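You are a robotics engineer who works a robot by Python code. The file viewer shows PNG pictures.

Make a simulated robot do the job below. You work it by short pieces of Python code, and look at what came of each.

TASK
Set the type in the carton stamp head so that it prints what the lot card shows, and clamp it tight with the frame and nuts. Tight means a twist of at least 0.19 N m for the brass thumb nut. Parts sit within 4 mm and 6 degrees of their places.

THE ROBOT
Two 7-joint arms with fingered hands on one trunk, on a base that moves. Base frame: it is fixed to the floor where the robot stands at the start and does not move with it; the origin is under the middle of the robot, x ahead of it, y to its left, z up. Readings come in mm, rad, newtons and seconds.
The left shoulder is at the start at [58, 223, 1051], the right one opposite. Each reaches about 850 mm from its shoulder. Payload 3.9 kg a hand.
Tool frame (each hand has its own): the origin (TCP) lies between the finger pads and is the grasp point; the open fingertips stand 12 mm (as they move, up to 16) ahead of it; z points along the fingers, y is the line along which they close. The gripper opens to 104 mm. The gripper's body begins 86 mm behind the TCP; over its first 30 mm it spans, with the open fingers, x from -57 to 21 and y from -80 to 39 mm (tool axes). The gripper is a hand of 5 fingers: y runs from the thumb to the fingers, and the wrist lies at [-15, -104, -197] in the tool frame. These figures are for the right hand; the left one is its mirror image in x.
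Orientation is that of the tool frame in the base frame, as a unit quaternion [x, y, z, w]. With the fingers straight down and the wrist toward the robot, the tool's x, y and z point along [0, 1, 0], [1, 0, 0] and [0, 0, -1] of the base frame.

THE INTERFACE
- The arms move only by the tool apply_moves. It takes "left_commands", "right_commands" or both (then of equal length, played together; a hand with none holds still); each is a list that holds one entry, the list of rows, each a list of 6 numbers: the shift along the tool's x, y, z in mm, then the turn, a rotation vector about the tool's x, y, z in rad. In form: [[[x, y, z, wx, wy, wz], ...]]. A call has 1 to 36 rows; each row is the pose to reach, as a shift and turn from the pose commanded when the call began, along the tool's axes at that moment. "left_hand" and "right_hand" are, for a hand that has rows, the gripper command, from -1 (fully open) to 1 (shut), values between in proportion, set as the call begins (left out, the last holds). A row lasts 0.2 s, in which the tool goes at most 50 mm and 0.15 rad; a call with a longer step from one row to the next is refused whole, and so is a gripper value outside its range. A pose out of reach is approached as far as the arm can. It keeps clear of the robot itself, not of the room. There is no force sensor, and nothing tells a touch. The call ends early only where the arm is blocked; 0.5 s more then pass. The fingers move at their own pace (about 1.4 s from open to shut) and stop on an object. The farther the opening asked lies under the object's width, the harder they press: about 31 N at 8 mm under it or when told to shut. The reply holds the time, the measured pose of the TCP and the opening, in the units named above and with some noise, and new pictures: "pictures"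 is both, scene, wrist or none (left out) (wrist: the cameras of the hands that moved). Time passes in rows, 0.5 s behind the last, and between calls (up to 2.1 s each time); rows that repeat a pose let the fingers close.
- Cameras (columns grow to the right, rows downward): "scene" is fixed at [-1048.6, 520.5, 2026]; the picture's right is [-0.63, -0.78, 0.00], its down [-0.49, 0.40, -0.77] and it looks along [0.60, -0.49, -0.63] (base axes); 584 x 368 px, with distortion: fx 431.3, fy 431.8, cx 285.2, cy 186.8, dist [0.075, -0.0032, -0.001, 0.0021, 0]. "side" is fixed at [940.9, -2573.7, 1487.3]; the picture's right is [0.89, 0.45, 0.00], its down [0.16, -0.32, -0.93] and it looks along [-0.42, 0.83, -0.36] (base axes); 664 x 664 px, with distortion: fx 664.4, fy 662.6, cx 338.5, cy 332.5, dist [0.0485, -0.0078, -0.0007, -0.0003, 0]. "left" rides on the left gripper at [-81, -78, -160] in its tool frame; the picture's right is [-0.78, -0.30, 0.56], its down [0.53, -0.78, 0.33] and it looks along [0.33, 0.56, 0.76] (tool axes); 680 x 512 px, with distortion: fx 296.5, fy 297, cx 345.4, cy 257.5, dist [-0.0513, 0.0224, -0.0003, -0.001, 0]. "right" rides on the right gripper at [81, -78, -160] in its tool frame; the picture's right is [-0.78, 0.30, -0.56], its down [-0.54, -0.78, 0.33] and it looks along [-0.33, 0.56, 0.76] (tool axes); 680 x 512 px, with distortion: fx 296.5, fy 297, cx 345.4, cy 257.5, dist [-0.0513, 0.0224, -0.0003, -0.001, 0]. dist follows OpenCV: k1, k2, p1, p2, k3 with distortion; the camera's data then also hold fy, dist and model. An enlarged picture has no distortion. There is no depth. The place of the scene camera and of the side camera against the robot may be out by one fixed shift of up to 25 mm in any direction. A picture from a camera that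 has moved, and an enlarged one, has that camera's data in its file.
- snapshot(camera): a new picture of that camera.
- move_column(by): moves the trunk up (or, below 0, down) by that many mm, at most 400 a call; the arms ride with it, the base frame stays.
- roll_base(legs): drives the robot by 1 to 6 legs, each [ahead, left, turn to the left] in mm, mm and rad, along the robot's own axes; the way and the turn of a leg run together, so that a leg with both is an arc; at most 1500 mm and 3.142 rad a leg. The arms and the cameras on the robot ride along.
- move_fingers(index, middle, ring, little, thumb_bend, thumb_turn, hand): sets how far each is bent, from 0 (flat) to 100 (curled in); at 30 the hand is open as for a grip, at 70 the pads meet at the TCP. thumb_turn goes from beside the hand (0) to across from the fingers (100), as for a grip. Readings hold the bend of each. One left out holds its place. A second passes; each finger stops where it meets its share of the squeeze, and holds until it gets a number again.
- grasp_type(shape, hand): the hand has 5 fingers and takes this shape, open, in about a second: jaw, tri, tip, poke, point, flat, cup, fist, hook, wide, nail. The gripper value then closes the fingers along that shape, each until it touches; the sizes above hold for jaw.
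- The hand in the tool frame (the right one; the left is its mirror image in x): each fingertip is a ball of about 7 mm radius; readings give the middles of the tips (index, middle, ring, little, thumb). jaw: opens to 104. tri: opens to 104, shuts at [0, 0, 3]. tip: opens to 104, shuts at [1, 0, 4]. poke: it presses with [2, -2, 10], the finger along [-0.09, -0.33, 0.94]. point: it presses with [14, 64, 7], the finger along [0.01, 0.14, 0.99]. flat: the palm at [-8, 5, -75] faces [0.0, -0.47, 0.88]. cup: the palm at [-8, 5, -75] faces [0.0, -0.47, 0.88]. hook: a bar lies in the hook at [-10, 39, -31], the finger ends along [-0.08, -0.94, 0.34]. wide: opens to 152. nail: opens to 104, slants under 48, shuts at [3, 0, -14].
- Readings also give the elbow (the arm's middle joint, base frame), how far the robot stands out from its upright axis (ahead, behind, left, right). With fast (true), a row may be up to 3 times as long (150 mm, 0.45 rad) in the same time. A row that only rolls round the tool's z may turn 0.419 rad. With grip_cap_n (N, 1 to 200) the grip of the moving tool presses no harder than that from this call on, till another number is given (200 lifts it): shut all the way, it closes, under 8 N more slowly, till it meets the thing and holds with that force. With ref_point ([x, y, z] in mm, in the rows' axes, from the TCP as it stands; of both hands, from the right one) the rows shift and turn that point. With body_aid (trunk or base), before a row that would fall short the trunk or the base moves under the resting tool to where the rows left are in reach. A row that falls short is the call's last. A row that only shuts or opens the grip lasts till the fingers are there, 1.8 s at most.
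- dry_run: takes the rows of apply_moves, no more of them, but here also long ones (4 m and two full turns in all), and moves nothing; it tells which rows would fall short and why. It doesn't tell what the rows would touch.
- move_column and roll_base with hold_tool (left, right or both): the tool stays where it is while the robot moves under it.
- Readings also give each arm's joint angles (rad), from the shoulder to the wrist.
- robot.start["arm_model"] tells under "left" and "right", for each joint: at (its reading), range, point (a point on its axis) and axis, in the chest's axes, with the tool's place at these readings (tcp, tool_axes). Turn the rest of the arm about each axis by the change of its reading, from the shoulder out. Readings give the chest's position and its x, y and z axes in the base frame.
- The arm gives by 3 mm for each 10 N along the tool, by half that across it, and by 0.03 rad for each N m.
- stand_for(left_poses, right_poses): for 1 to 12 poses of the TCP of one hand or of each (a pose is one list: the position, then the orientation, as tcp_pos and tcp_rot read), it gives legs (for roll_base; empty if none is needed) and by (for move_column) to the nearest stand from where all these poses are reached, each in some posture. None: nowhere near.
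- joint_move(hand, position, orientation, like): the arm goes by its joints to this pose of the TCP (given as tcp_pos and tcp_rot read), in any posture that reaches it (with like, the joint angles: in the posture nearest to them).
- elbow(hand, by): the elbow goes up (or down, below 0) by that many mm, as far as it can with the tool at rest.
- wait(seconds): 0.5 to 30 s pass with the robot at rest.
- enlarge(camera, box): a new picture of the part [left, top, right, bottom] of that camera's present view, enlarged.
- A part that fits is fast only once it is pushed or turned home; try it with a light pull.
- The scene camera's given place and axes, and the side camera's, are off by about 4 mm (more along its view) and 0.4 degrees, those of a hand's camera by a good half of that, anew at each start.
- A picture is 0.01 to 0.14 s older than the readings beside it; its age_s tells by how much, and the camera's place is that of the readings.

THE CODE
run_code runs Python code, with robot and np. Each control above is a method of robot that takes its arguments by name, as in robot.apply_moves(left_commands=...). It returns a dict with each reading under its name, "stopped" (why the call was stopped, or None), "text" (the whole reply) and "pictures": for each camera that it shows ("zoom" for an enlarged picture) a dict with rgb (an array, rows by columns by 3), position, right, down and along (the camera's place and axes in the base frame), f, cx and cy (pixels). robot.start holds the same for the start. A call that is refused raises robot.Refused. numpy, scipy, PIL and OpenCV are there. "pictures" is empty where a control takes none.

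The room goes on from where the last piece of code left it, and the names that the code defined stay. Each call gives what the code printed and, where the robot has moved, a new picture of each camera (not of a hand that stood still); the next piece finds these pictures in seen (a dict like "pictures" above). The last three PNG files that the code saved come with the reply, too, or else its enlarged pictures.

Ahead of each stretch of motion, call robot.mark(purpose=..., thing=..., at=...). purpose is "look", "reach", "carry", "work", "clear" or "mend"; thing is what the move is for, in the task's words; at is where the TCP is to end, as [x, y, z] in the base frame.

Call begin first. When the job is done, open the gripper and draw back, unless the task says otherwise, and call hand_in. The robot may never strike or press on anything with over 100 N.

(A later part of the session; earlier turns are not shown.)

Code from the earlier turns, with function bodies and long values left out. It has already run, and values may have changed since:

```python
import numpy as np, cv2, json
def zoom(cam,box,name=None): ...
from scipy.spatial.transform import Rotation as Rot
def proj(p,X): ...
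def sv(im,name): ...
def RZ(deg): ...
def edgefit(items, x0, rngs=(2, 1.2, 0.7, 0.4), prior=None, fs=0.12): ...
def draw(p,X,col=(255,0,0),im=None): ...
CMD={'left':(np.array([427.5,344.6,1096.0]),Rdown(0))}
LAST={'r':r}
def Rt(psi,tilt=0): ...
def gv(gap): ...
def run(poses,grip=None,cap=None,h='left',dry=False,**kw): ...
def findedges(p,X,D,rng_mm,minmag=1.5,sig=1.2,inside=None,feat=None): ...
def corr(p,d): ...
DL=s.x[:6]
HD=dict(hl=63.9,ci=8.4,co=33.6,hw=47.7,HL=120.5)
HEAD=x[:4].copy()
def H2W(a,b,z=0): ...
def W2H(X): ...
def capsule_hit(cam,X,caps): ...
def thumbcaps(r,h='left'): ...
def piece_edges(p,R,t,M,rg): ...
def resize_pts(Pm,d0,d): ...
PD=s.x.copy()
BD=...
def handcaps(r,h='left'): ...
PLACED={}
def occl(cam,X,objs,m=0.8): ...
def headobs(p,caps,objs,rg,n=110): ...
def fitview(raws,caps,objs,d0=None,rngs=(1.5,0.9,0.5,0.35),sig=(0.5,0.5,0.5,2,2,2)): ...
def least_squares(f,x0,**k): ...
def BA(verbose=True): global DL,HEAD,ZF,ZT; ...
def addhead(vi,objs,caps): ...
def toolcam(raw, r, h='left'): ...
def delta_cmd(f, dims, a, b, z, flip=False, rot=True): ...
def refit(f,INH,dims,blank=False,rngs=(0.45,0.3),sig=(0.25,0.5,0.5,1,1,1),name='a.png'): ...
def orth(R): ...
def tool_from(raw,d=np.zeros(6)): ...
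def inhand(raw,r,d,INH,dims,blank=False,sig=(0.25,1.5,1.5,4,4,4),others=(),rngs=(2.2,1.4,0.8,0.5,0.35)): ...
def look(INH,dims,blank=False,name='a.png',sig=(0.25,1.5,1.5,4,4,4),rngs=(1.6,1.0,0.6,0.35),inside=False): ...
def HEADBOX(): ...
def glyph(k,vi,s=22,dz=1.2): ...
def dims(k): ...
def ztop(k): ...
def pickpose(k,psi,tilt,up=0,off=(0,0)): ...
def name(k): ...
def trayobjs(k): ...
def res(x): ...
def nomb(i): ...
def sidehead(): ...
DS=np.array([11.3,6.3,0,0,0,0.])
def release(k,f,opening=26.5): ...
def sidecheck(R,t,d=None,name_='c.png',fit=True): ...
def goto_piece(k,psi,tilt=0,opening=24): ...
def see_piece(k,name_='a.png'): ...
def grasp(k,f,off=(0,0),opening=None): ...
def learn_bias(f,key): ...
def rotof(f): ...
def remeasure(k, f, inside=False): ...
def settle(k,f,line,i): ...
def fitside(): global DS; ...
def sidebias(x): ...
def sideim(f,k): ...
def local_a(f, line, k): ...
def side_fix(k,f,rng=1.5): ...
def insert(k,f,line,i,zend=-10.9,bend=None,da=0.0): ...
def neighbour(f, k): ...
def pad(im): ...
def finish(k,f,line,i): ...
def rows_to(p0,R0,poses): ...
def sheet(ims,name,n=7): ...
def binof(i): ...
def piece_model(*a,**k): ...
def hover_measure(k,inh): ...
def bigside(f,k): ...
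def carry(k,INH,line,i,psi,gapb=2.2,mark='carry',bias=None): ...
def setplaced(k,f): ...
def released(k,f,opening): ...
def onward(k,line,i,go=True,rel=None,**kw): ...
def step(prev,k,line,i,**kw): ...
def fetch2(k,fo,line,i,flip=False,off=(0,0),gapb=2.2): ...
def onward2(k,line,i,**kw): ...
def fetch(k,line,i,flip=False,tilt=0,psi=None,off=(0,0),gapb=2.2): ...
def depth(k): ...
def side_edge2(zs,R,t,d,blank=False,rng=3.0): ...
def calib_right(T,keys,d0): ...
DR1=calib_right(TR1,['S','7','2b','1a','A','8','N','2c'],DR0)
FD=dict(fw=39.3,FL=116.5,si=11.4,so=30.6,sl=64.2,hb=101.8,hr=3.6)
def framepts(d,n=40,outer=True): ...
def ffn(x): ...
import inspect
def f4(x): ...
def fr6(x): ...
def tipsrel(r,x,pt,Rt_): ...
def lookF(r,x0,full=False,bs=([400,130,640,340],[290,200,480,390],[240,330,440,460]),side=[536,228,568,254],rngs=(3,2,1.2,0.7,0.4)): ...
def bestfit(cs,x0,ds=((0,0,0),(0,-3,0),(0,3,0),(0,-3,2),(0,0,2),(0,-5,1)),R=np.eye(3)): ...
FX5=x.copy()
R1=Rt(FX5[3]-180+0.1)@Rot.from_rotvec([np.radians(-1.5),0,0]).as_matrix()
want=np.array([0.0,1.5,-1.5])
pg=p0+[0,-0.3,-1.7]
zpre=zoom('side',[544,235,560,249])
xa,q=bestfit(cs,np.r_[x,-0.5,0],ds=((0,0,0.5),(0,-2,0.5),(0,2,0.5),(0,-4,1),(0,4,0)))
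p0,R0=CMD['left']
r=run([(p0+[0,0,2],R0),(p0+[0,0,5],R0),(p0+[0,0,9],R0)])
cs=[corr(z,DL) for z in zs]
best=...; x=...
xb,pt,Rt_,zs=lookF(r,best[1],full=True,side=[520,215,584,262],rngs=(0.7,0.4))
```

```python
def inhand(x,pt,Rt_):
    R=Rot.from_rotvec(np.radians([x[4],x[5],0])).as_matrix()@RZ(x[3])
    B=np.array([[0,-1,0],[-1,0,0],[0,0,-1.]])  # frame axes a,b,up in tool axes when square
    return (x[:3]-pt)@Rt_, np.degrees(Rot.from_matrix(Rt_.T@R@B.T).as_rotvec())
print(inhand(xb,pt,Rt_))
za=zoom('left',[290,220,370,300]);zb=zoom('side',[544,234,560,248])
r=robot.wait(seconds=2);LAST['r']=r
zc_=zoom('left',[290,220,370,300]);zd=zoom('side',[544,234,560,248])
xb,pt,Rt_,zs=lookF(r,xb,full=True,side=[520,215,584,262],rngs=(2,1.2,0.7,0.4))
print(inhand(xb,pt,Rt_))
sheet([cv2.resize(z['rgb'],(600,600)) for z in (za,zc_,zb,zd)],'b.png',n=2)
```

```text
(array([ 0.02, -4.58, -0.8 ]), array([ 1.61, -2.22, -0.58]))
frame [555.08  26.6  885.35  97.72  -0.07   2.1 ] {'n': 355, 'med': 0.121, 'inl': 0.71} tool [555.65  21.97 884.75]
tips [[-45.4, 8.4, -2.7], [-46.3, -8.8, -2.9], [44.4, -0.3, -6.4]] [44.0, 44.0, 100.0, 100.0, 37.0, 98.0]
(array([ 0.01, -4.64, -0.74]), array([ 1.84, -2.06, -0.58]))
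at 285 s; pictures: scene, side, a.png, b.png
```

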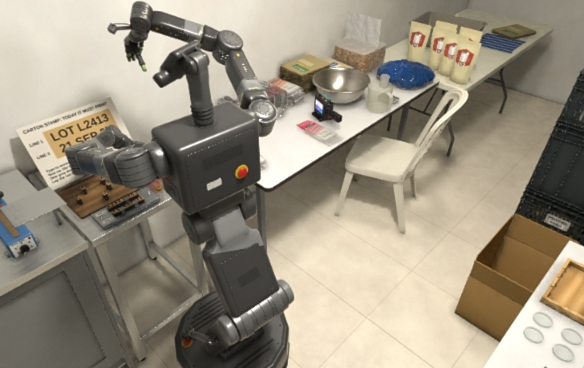

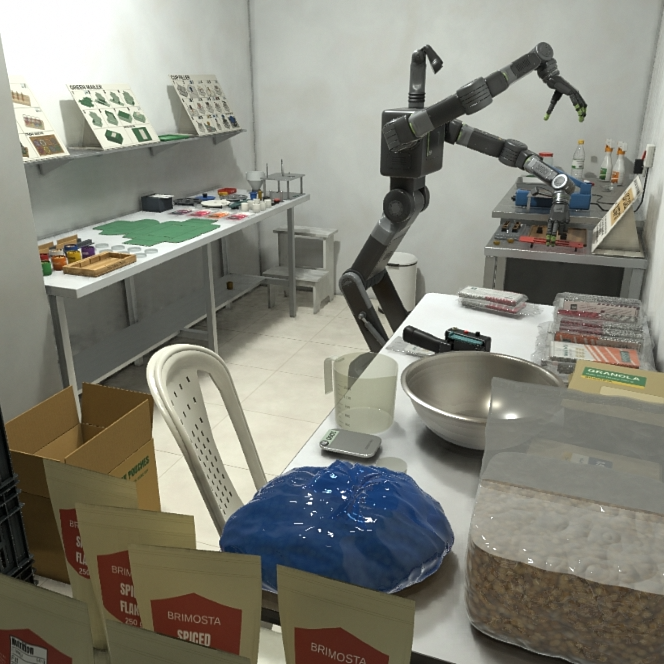

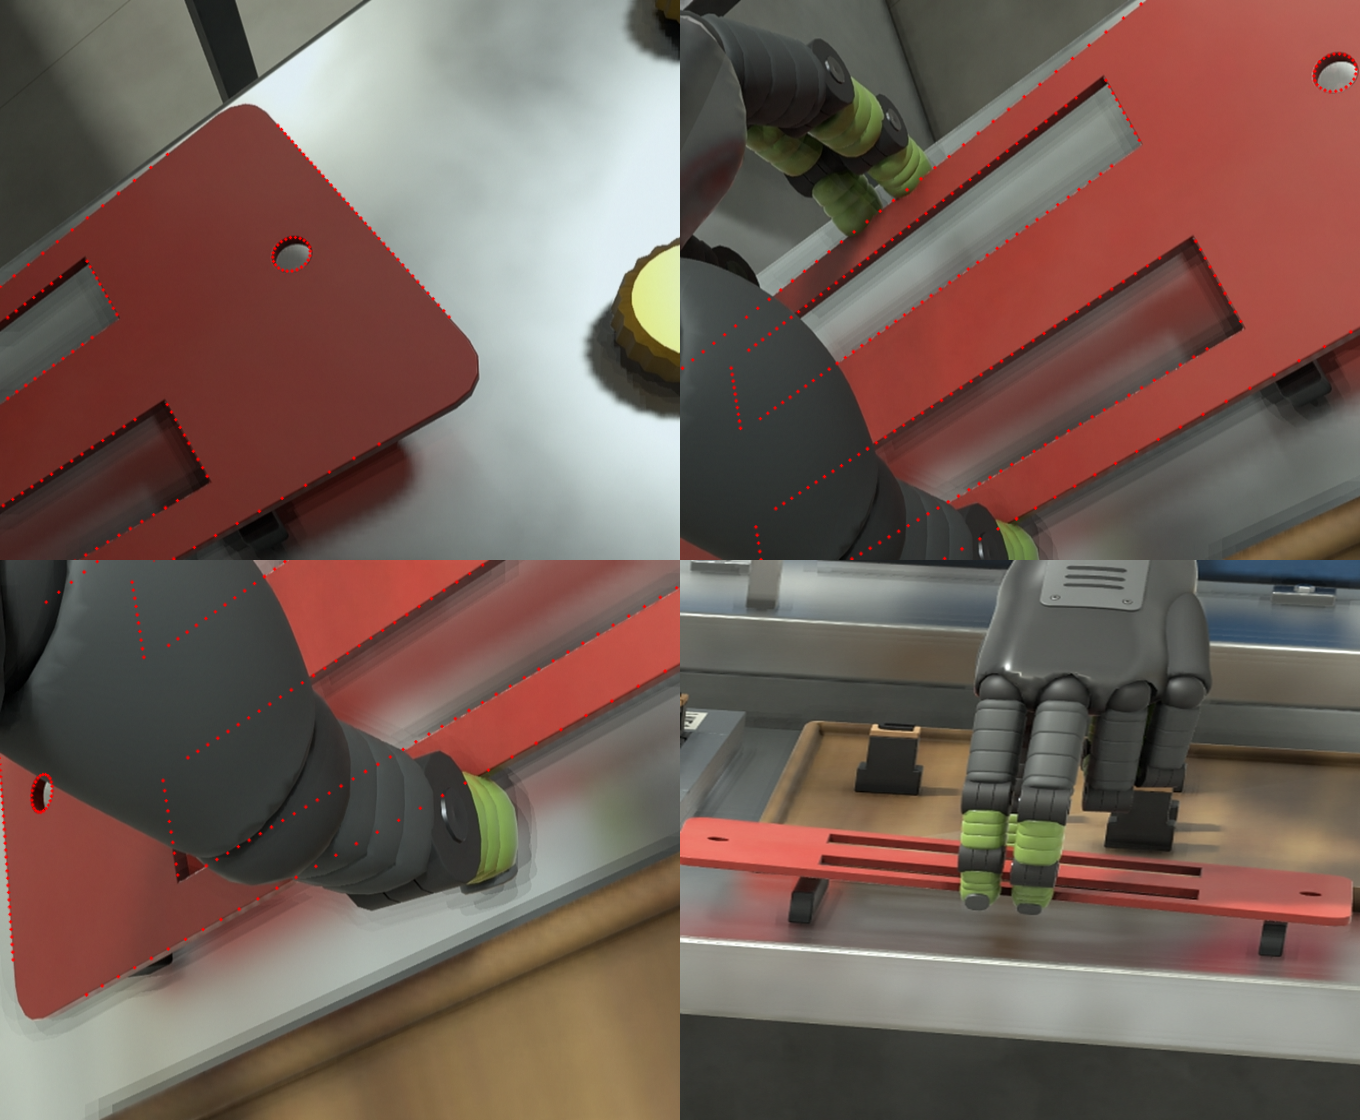

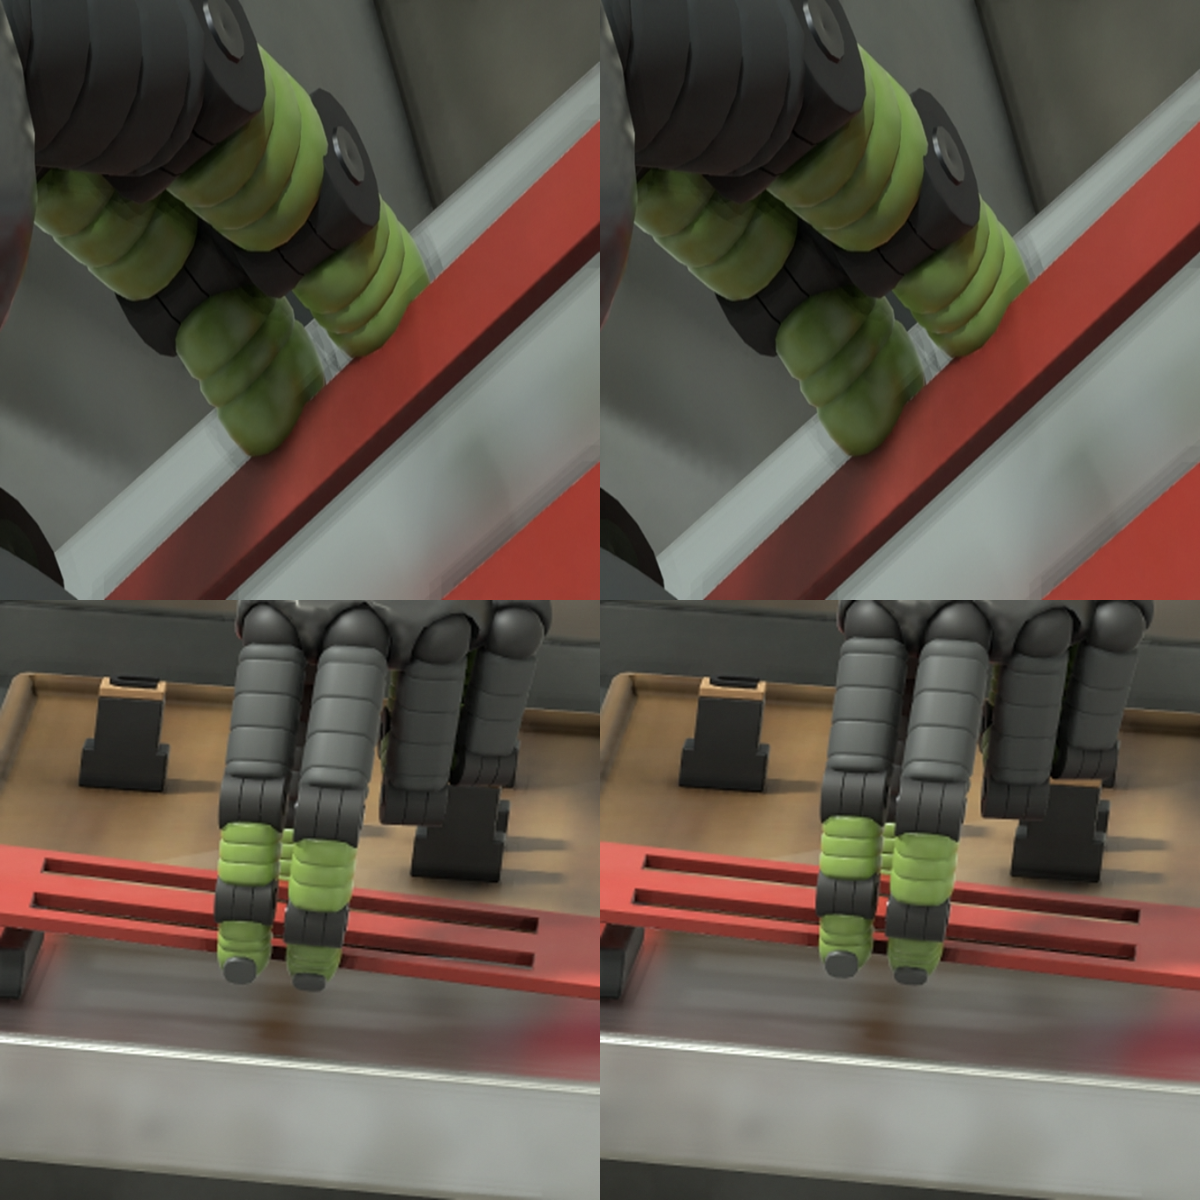

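```python
Bm=np.array([[0,-1,0],[-1,0,0],[0,0,-1.]])
tin,rin=inhand(xb,pt,Rt_);tin=np.array([0,-4.6,-0.77]);rin=np.array([1.72,-2.14,-0.58]);Rin=Rot.from_rotvec(np.radians(rin)).as_matrix()
def toolfor(c,yaw):
    R=RZ(yaw)@Bm.T@Rin.T;return np.array(c,float)-R@tin,R
p0,R0=CMD['left']
b0=np.array([-2.2,0.4,1.6]);b1=np.array([-1.5,-1.3,1.9])
c0=p0+b0+R0@tin;yaw0=97.7;c1=np.r_[HEAD[:2],921.];yaw1=180+HEAD[3]
poses=[]
for dz,f in ((5,0.3),(14,0.7),(25,1.0)):
    p,R=toolfor(c0+[0,0,dz],yaw0);Rr=R0@Rot.from_rotvec(f*Rot.from_matrix(R0.T@R).as_rotvec()).as_matrix();poses.append((p0+[0,0,dz],Rr))
w=np.r_[0.15,0.4,0.7,np.ones(10),0.7,0.4,0.15];ts=np.cumsum(w)/w.sum()
for i,t in enumerate(ts):
    c=c0+(c1-c0)*t;c[2]=[918,921][min(i,1)] if i<len(ts)-2 else [919,916][i-len(ts)+2]
    p,R=toolfor(c,yaw0+(yaw1-yaw0)*t);poses.append((p-(b0+(b1-b0)*t),R))
p,R=toolfor(np.r_[HEAD[:2],913],yaw1);poses.append((p-b1,R))
print(run(poses,dry=True),len(poses))
```

```text
every row is in reach 20
at 285 s; pictures: scene, side
```

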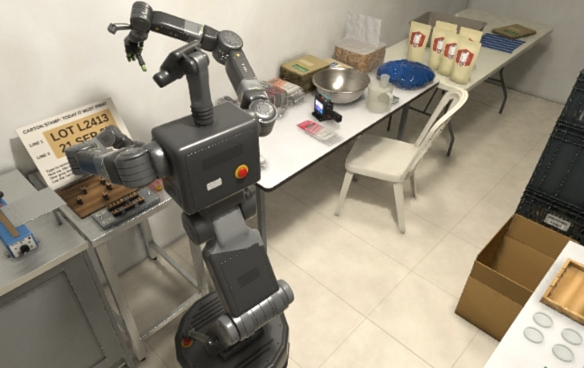

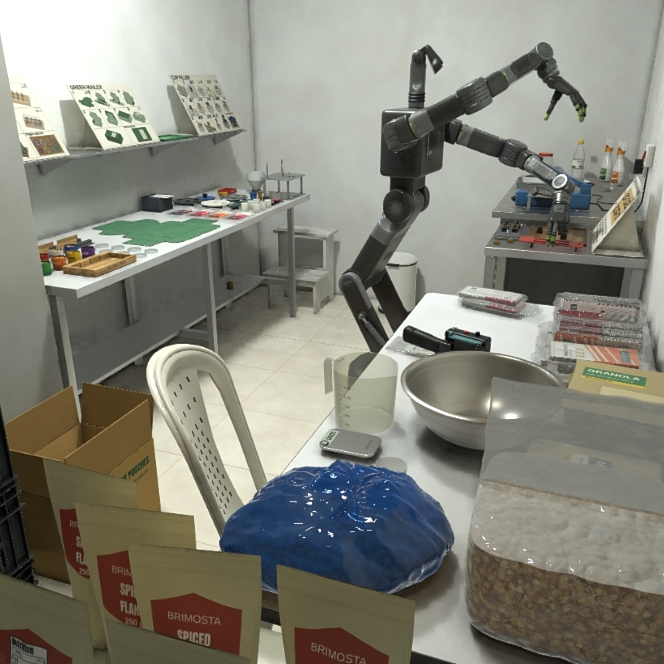

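```python
r=run(poses)
zs=[zoom('left',b) for b in ([400,130,640,340],[290,200,480,390],[210,330,440,470])];cs=[corr(z,DL) for z in zs];pt,Rt_=tool_from(zs[0])
def predframe(pt,Rt_):
    R=Rt_@Rin@Bm;yaw=np.degrees(np.arctan2(R[1,0],R[0,0]))%360;rv=np.degrees(Rot.from_matrix(R@RZ(yaw).T).as_rotvec())
    return np.r_[pt+Rt_@tin,yaw,rv[:2]]
print(predframe(pt,Rt_))
xb,pt,Rt_,zs=lookF(r,predframe(pt,Rt_),full=True,bs=([400,130,640,340],[290,200,480,390],[210,330,440,470]),side=[494,210,536,246],rngs=(2,1.2,0.7,0.4))
print(inhand(xb,pt,Rt_))
```

```text
t 290.2 tcp [365.7 201.2 911.7] err [-0.   -1.77  1.23] deg [-0.21  0.23 -0.15] gap 79.3 elb [195.6, 481.9, 1198.1]  
[360.02 199.   914.   185.53  -0.19   0.15]
frame [359.7  199.55 913.54 185.     2.5    0.51] {'n': 396, 'med': 0.039, 'inl': 0.9} tool [364.61 199.42 913.36]
tips [[-45.5, 8.5, -4.7], [-46.5, -8.8, -2.2], [43.9, -1.1, -5.1]] [44.0, 44.0, 100.0, 100.0, 37.0, 99.0]
(array([ 0.56, -4.88, -0.29]), array([ 1.83,  0.56, -0.01]))
at 290 s; pictures: scene, left, side, a.png
```

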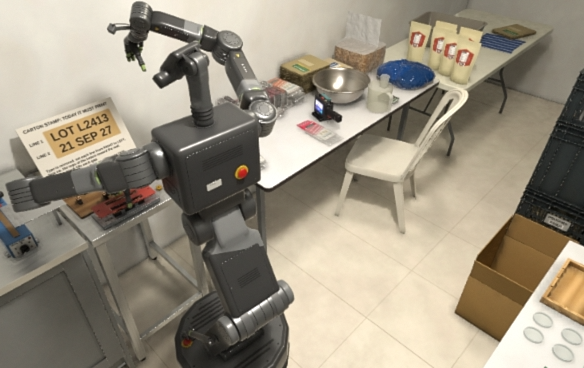

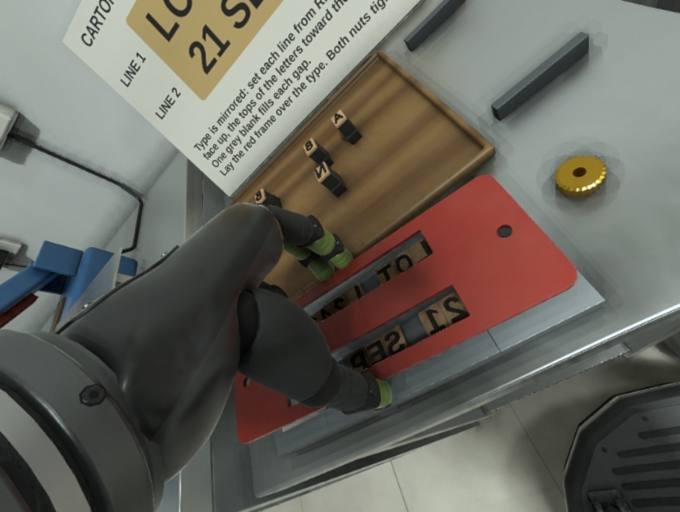

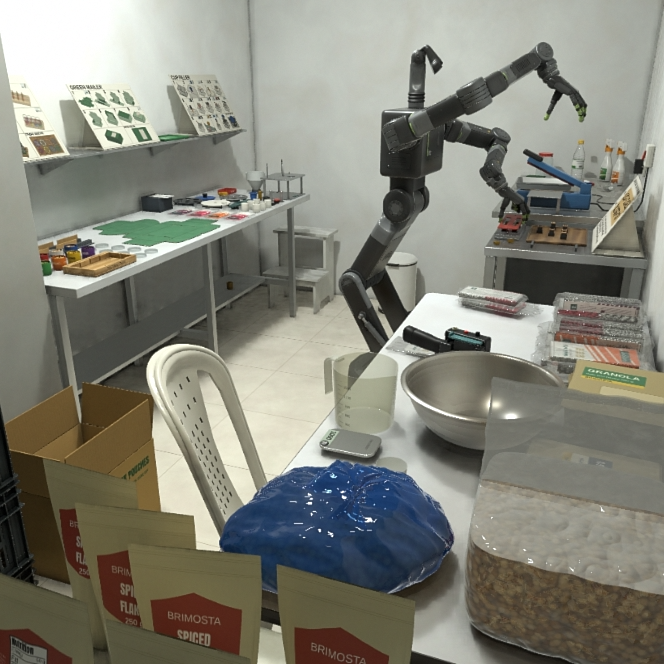

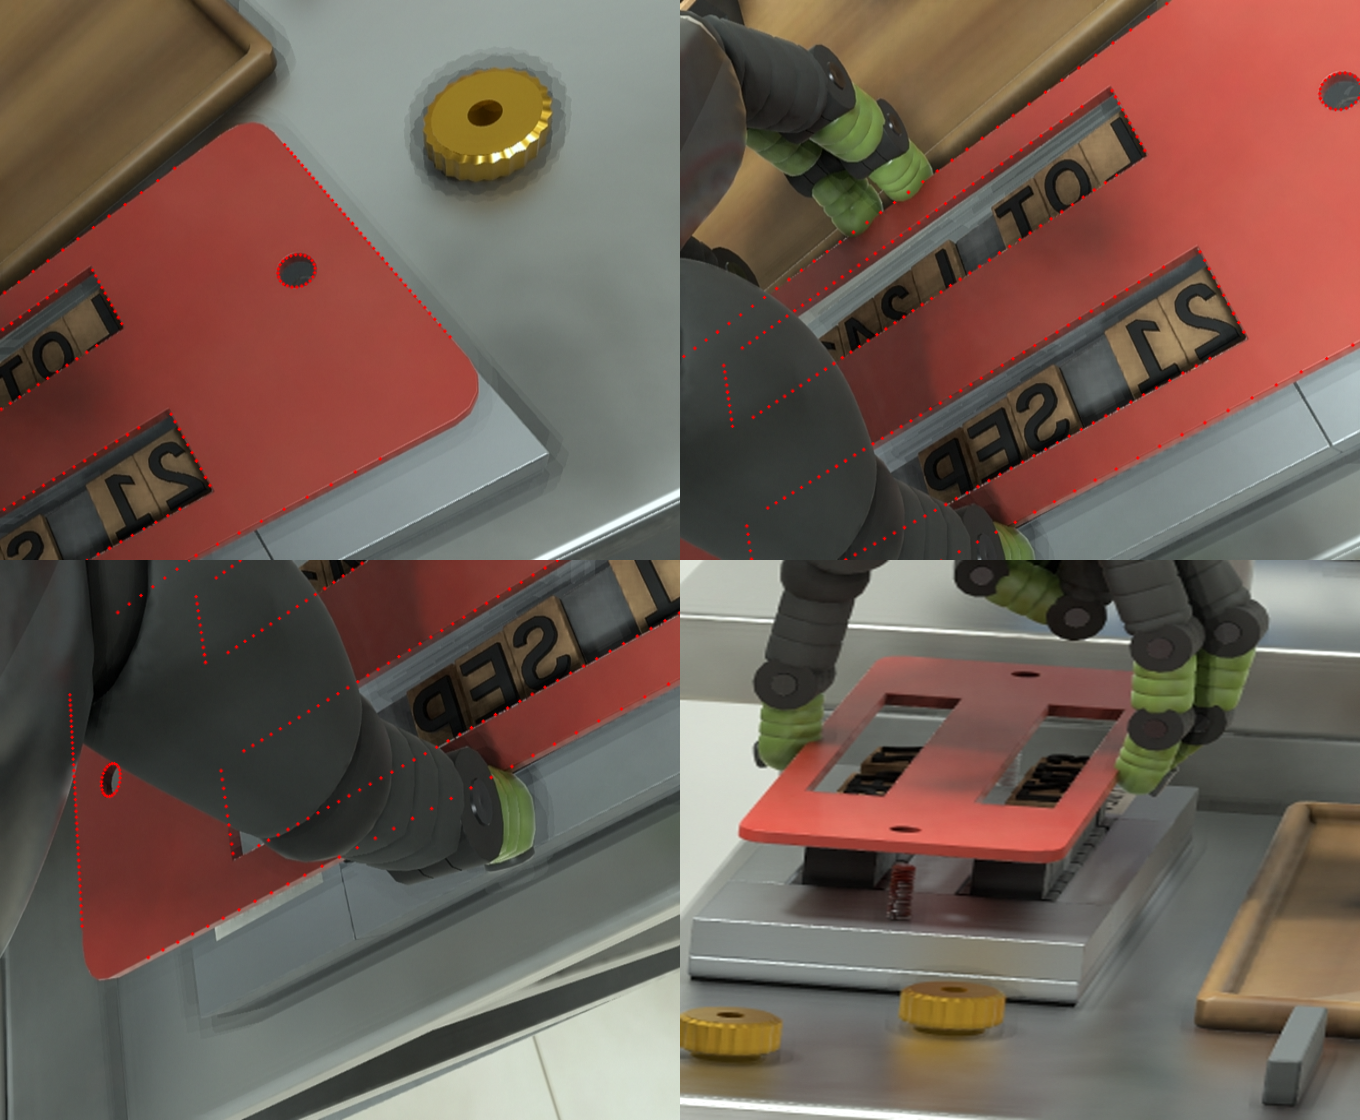

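```python
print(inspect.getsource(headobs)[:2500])
print(type(PLACED),len(PLACED),[ (k if not isinstance(k,(dict,tuple)) else None) for k in PLACED][:20])
e=PLACED[0] if isinstance(PLACED,list) else list(PLACED.values())[0]
print(str(e)[:400])
print(PD,BD)
zr0=robot.snapshot(camera='right')['pictures']['right']
uv=proj(corr(zr0,DR1),np.array([H2W(a,b,30) for a in(-50,50) for b in(-125,125)]));print(uv)
zr=zoom('right',[0,330,150,480])
sv(zr['rgb'],'a.png');sv(zr0['rgb'],'b.png')
```

```text
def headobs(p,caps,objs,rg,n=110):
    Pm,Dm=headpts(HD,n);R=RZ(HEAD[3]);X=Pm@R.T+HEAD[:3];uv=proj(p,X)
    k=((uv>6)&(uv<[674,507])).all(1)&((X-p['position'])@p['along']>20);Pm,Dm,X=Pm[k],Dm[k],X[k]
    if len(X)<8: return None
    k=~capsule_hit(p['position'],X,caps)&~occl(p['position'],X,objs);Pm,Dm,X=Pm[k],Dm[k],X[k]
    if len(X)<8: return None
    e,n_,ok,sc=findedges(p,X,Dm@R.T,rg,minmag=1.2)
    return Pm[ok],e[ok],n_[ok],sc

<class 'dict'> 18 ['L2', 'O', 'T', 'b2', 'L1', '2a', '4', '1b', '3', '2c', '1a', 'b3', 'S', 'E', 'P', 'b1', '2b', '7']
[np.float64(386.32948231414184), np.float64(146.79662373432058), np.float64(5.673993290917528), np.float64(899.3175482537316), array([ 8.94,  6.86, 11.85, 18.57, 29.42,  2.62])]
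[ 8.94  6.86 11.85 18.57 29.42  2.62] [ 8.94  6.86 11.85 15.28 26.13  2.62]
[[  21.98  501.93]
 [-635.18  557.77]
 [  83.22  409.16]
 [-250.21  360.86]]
at 290 s; pictures: a.png, b.png
```

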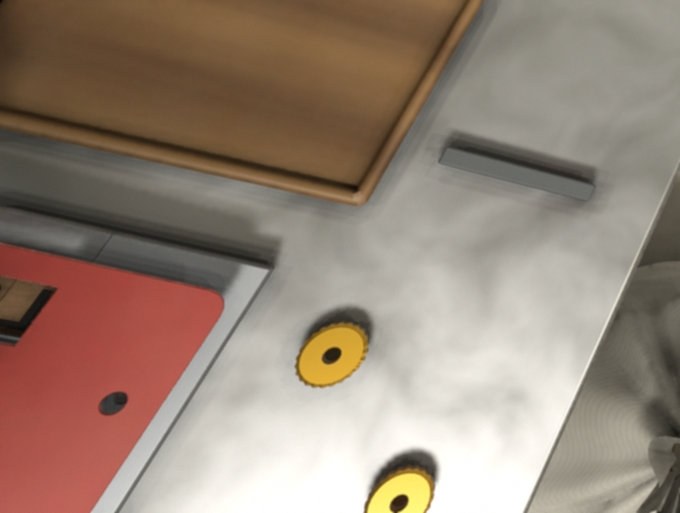

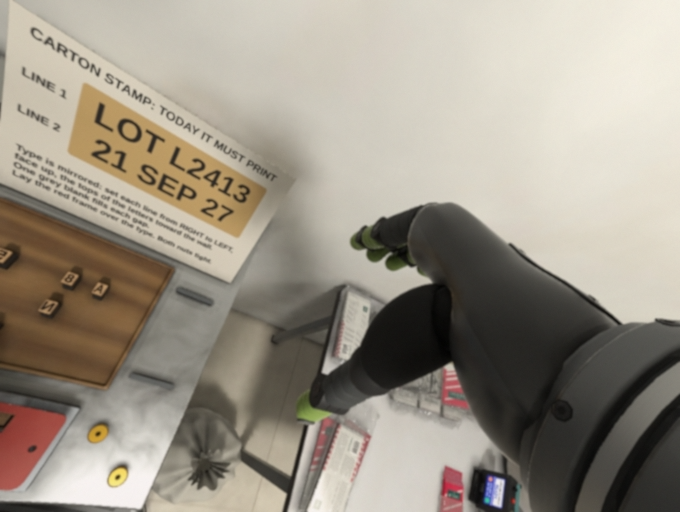

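```python
def frR(x): return Rot.from_rotvec(np.radians([x[4],x[5],0])).as_matrix()@RZ(x[3])
def frame_hides(c,X,x,m=0.8):
    R=frR(x);cl=(c-x[:3])@R;Xl=(X-x[:3])@R;hid=np.zeros(len(X),bool)
    for z in (0,-4):
        t=(z-cl[2])/(Xl[:,2]-cl[2]);Q=cl+(Xl-cl)*t[:,None];a,b=np.abs(Q[:,0]),np.abs(Q[:,1])
        ins=(a<FD['fw']+m)&(b<FD['FL']+m)&~((a>FD['si']+m)&(a<FD['so']-m)&(b<FD['sl']-m))
        hid|=ins&(t<1)&(t>0)
    return hid
def segs(S,n):
    Pm=[];Dm=[]
    for A,B in S:
        A=np.array(A,float);B=np.array(B,float);L=np.linalg.norm(B-A);k=max(3,int(L*n))
        for t in np.linspace(0.05,0.95,k):Pm.append(A+(B-A)*t);Dm.append((B-A)/L)
    return np.array(Pm),np.array(Dm)
def headmodel(cam):
    hw,HL=HD['hw'],HD['HL'];S=[((hw,-HL,0),(hw,HL,0)),((-hw,-HL,0),(-hw,HL,0)),((-hw,-HL,0),(hw,-HL,0)),((-hw,HL,0),(hw,HL,0))]
    Pm,Dm=segs(S,0.7);R=RZ(HEAD[3]);X=Pm@R.T+HEAD[:3];D=Dm@R.T
    if cam=='left':
        for k,v in PLACED.items():
            if k[0]=='b':continue
            P_,D_=segs([((s*8.94,-6,0),(s*8.94,6,0)) for s in(1,-1)],0.5);Rk=RZ(v[2]);X=np.r_[X,P_@Rk.T+[v[0],v[1],HEAD[2]+18.57]];D=np.r_[D,D_@Rk.T]
    return X,D
def tipcaps(r,pt,Rt_):
    t=np.array(r['left_fingertips']);f=lambda v:pt+Rt_@np.array(v,float)
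    C=[(f(t[i]),f(t[i]+[0,12,-35]),11) for i in(0,1)]+[(f(t[i]+[0,12,-35]),f([t[i][0],35,-80]),13) for i in(0,1)]
    return C+[(f(t[4]),f(t[4]+[0,3,-30]),13),(f(t[4]+[0,3,-30]),f([0,-30,-80]),18),(f([0,-10,-80]),f([15,20,-80]),32),(f([0,-30,-90]),f([10,-70,-150]),38)]
def shots():
    return dict(left=[zoom('left',b) for b in ([470,160,620,340],[400,260,560,380],[330,210,470,320],[300,300,440,410],[225,370,370,510])],
      side=[zoom('side',b) for b in ([496,214,524,242],)],right=[zoom('right',b) for b in ([0,385,100,500],)])
DC={'left':DL,'side':DS,'right':DR1}
SG={'left':[1,1,1,3,3,3],'side':[2,2,2,1.5,1.5,1],'right':[1,1,1,4,4,3]}
def joint(Z,x0,caps,cams=('left','side','right'),rngs=(2,1.4,0.9,0.6,0.4),d0=None):
    v=np.r_[x0,np.zeros(6*len(cams))] if d0 is None else np.r_[x0,d0]
    Pf,Df,Nf=framepts(FD,60)
    for rg in rngs:
        O=[];x=v[:6];R=frR(x)
        for i,c in enumerate(cams):
            Xh,Dh=headmodel(c)
            for z in Z[c]:
                p=corr(z,DC[c]+v[6+6*i:12+6*i]);h,w=z['rgb'].shape[:2]
                def keep(X): 
                    uv=proj(p,X);return ((uv>6)&(uv<[w-6,h-6])).all(1)&~capsule_hit(p['position'],X,caps)
                k=keep(Xh)&~frame_hides(p['position'],Xh,x);ob=[]
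                if c=='side': k&=W2H(Xh)[:,1]<0 if False else k
                if k.sum()>4:
                    e,n,ok,sc=findedges(p,Xh[k],Dh[k],rg,minmag=1.2);ob.append((0,Xh[k][ok],e[ok],n[ok],sc))
                Xf=Pf@R.T+x[:3];k=keep(Xf)
                # only edges whose top rim is an outline against something else
                k&=((p['position']-Xf)*(Nf@R.T)).sum(1)>0
                if k.sum()>4:
                    e,n,ok,sc=findedges(p,Xf[k],Df[k]@R.T,rg,minmag=1.2);ob.append((1,Pf[k][ok],e[ok],n[ok],sc))
                Xf=(Pf+[0,0,-TH])@R.T+x[:3];k=keep(Xf)&(((p['position']-Xf)*(Nf@R.T)).sum(1)<0)
                if c=='side': k&=np.abs(np.abs(Pf[:,0])-FD['fw'])*np.abs(np.abs(Pf[:,1])-FD['FL'])<1e-6
                if k.sum()>4:
                    e,n,ok,sc=findedges(p,Xf[k],Df[k]@R.T,rg,minmag=1.2);ob.append((1,(Pf+[0,0,-TH])[k][ok],e[ok],n[ok],sc))
                O.append((i,c,z,ob))
        fs=max(0.1,rg*0.25)
        def raw(v):
            R=frR(v);out=[]
            for i,c,z,ob in O:
                p=corr(z,DC[c]+v[6+6*i:12+6*i])
                for t,X,e,n,sc in ob: out.append((((proj(p,X@R.T+v[:3] if t else X)-e)*n).sum(1)/sc,c,t))
            return out
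        def res(v):
            r=np.concatenate([a for a,_,_ in raw(v)])
            return np.r_[np.sign(r)*np.sqrt(np.log1p((r/fs)**2))*fs/0.4,np.concatenate([v[6+6*i:12+6*i]/SG[c] for i,c in enumerate(cams)])]
        v=least_squares(res,v).x
    st={}
    for a,c,t in raw(v): st.setdefault((c,t),[]).append(a)
    print({k:(len(np.concatenate(a)),round(float((np.abs(np.concatenate(a))<0.2).mean()),2)) for k,a in st.items()})
    ims=[]
    for i,c,z,ob in O:
        p=corr(z,DC[c]+v[6+6*i:12+6*i]);im=z['rgb'].copy()
        for t,X,e,n,sc in ob: im=draw(p,X@frR(v).T+v[:3] if t else X,(255,255,0) if t else (0,255,0),im)
        if c!='left': im=draw(p,np.array([H2W(3*np.cos(t),s*101.9+3*np.sin(t),h) for s in(1,-1) for h in(0,17) for t in np.linspace(0,6.28,12)]),(0,255,255),im)
        ims.append(cv2.resize(im,(680,600)))
    return v,ims
def rep(x):
    R=frR(x);print('centre (a,b,z)',W2H(x[:3]).round(2),'yaw err',round((x[3]-HEAD[3])%360-180,2),'tilt',x[4:6].round(2),'holes',[W2H(x[:3]+R@[0,s*101.87,-4]).round(2).tolist() for s in(1,-1)])
TH=4.0
Z=shots();caps=tipcaps(r,pt,Rt_)
v,ims=joint(Z,xb,caps);rep(xb);rep(v[:6]);print(v[6:].reshape(-1,6))
sheet(ims[:4],'a.png',n=2);sheet(ims[4:],'b.png',n=2)
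```

```text
{('left', 0): (194, 0.88), ('left', 1): (322, 0.84), ('side', 0): (294, 0.93), ('side', 1): (297, 0.86), ('right', 0): (103, 1.0), ('right', 1): (27, 0.74)}
centre (a,b,z) [-0.06 -1.68 32.64] yaw err -0.67 tilt [2.5  0.51] holes [[-1.29, -103.26, 24.14], [1.13, 100.26, 33.15]]
centre (a,b,z) [ 0.42 -0.19 31.79] yaw err -0.72 tilt [2.59 0.63] holes [[-0.9, -101.76, 23.11], [1.69, 101.75, 32.47]]
[[-0.48  0.54  1.52 -0.98 -1.2   0.87]
 [ 1.93  1.1  -0.77 -0.18 -0.77 -1.  ]
 [-0.03 -0.08  0.22 -0.07  0.46 -0.26]]
at 290 s; pictures: a.png, b.png
```

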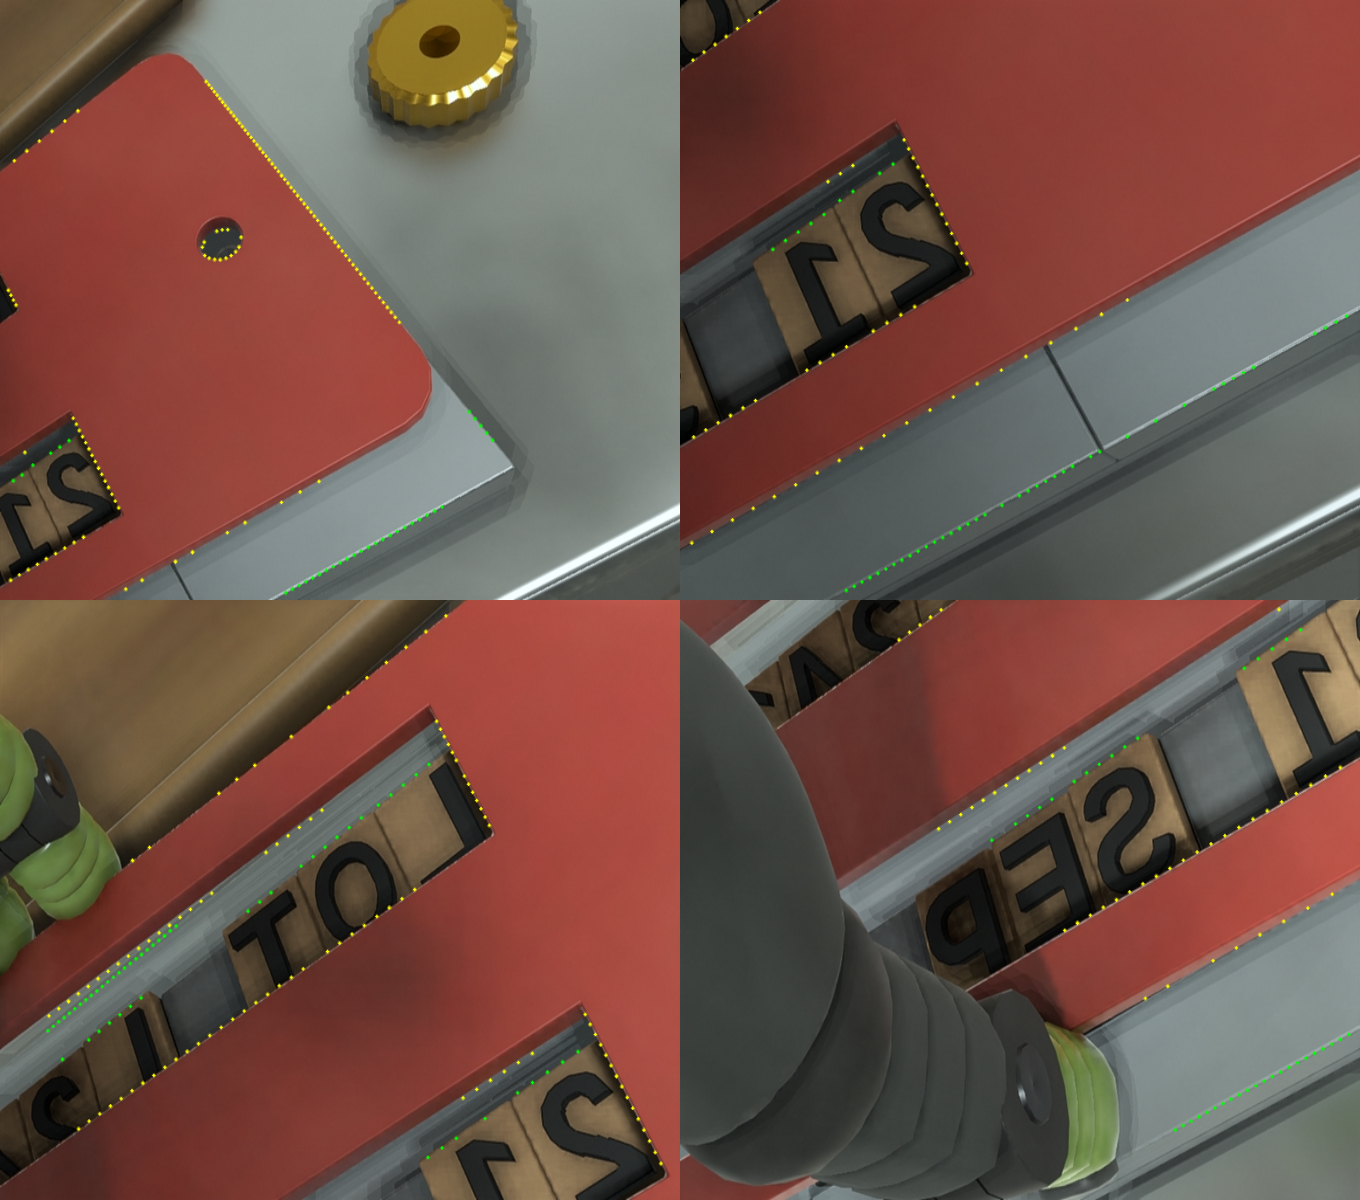

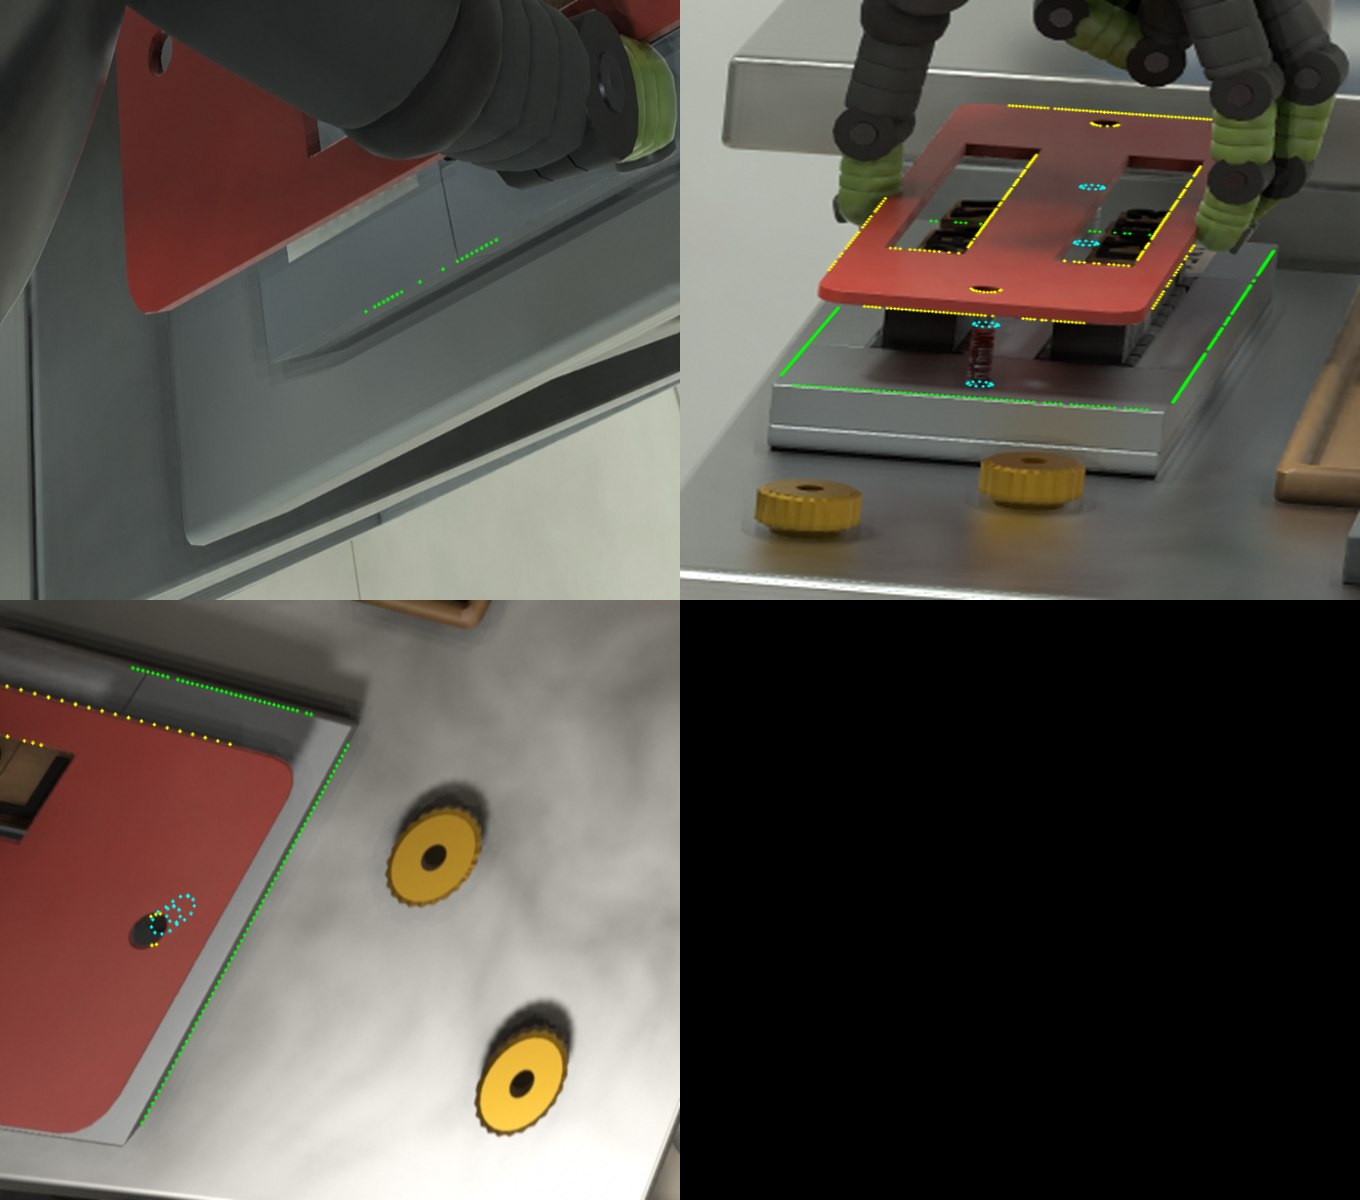

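```python
def fullovl(z,c,v,cams=('left','side','right')):
    i=cams.index(c);p=corr(z,DC[c]+v[6+6*i:12+6*i]);Pf,Df,Nf=framepts(FD,40);R=frR(v)
    im=draw(p,Pf@R.T+v[:3],(255,255,0));im=draw(p,(Pf+[0,0,-4])@R.T+v[:3],(0,0,255),im);im=draw(p,headmodel(c)[0],(0,255,0),im)
    return draw(p,np.array([H2W(3*np.cos(t),s*101.9+3*np.sin(t),h) for s in(1,-1) for h in(17,) for t in np.linspace(0,6.28,12)]),(0,255,255),im)
zr=zoom('right',[10,420,90,480])
zl=zoom('left',[480,200,620,320])
sheet([fullovl(zr,'right',v),fullovl(zl,'left',v),fullovl(Z['left'][4],'left',v),fullovl(Z['left'][2],'left',v)],'a.png',n=2)
```

```text
at 290 s; pictures: a.png
```

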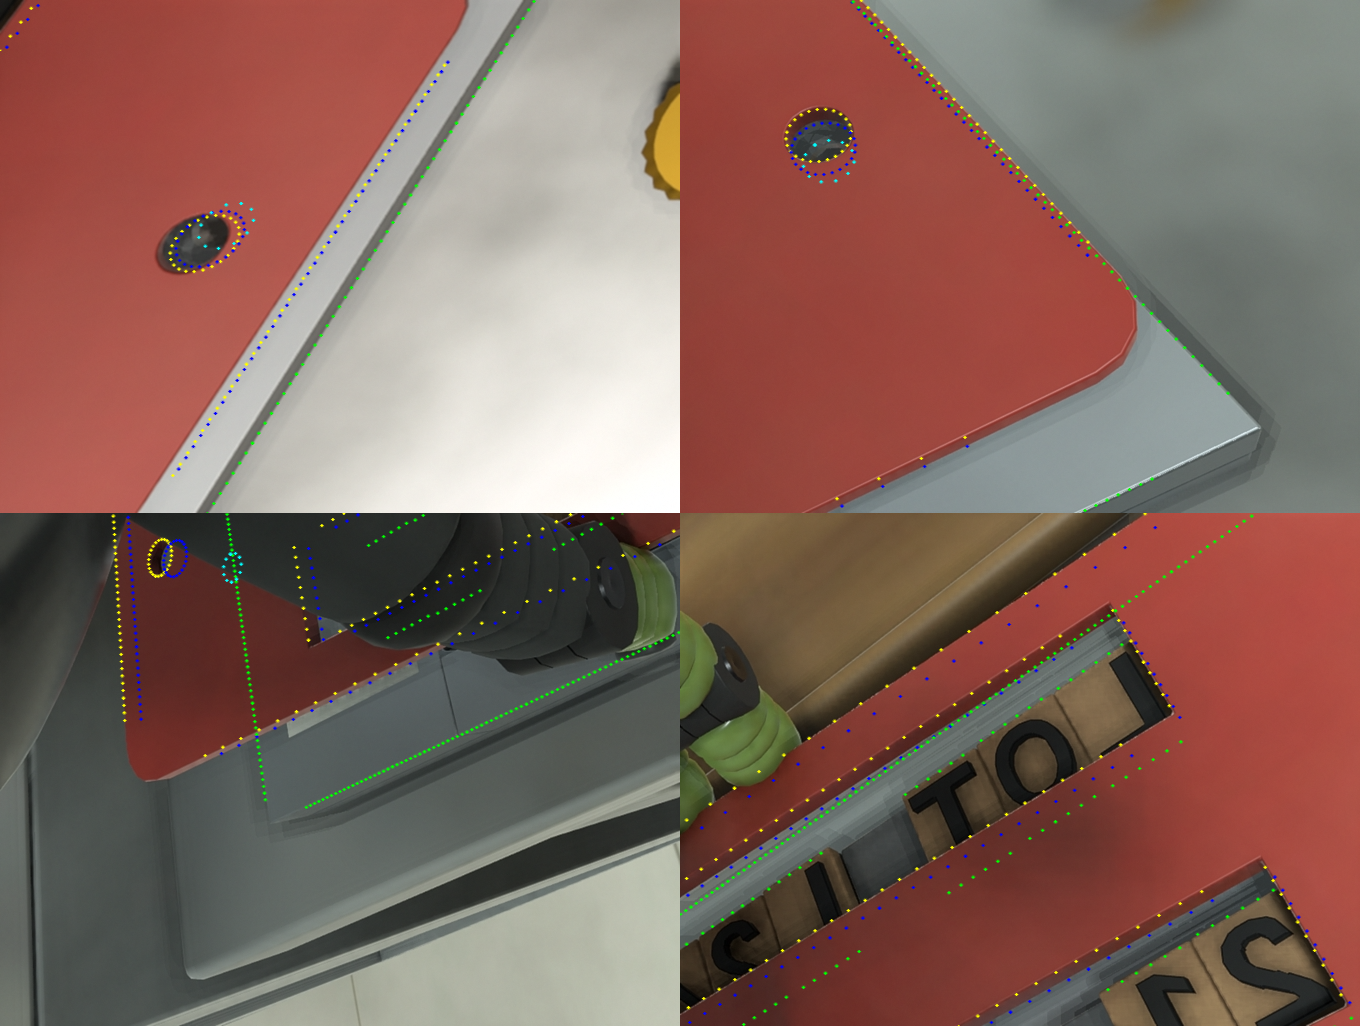

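```python
def shots():
    return dict(left=[zoom('left',b) for b in ([480,170,620,330],[400,260,560,380],[330,210,470,320],[300,300,440,410],[225,370,370,510])],
      side=[zoom('side',b) for b in ([496,214,524,242],)],right=[zoom('right',b) for b in ([0,390,90,460],[0,440,80,505])])
def tipcaps(r,pt,Rt_):
    t=np.array(r['left_fingertips']);f=lambda v:pt+Rt_@np.array(v,float)
    C=[(f(t[i]),f(t[i]+[0,12,-35]),11) for i in(0,1)]+[(f(t[i]+[0,12,-35]),f([t[i][0],35,-80]),13) for i in(0,1)]
    return C+[(f(t[4]),f(t[4]+[0,3,-30]),12),(f(t[4]+[0,3,-30]),f([0,-30,-80]),17),(f([0,-10,-80]),f([15,20,-80]),25)]
Z=shots();caps=tipcaps(r,pt,Rt_)
d0=v[6:].copy()
pc=corr(zr,DR1+d0[12:]);hole=v[:3]+frR(v)@[0,101.87,0]
def rs(w): return np.r_[proj(corr(zr,DR1+d0[12:]+np.r_[0,0,0,w,0]),hole[None])[0]-[192,243]]
w=least_squares(rs,[0,0]).x;print(w);d0[15:17]+=w
v,ims=joint(Z,v[:6],caps,d0=d0,rngs=(0.9,0.6,0.4));rep(v[:6]);print(v[6:].reshape(-1,6))
for cams in (('left',),('left','side'),('side','right')):
    idx=[('left','side','right').index(c) for c in cams]
    vv,_=joint(Z,v[:6],caps,cams=cams,d0=v[6:].reshape(-1,6)[idx].ravel(),rngs=(0.6,0.4));print(cams);rep(vv[:6])
sheet([fullovl(zr,'right',v),fullovl(Z['right'][0],'right',v),ims[4][:513],ims[5][:513]],'a.png',n=2)
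```

```text
[-1.36  2.81]
{('left', 0): (210, 0.87), ('left', 1): (373, 0.87), ('side', 0): (276, 0.93), ('side', 1): (295, 0.82), ('right', 0): (144, 0.92), ('right', 1): (151, 0.95)}
centre (a,b,z) [ 0.46 -0.25 31.81] yaw err -0.7 tilt [2.59 0.67] holes [[-0.84, -101.82, 23.12], [1.69, 101.69, 32.51]]
[[-0.54  0.32  1.49 -1.7  -0.75  1.45]
 [ 1.59  1.32 -0.76 -0.09 -0.66 -0.95]
 [-0.25  0.33  0.64 -1.14  2.83 -0.26]]
{('left', 0): (213, 0.86), ('left', 1): (350, 0.9)}
('left',)
centre (a,b,z) [ 0.38 -0.12 31.99] yaw err -0.65 tilt [2.6 0.6] holes [[-0.81, -101.69, 23.31], [1.52, 101.82, 32.69]]
{('left', 0): (212, 0.88), ('left', 1): (348, 0.93), ('side', 0): (278, 0.93), ('side', 1): (306, 0.82)}
('left', 'side')
centre (a,b,z) [ 0.45 -0.17 31.79] yaw err -0.69 tilt [2.59 0.7 ] holes [[-0.83, -101.74, 23.09], [1.67, 101.77, 32.49]]
{('side', 0): (272, 0.92), ('side', 1): (290, 0.82), ('right', 0): (138, 0.94), ('right', 1): (155, 0.97)}
('side', 'right')
centre (a,b,z) [ 0.47 -0.25 31.78] yaw err -0.74 tilt [2.58 0.71] holes [[-0.89, -101.82, 23.1], [1.77, 101.69, 32.46]]
at 290 s; pictures: a.png
```

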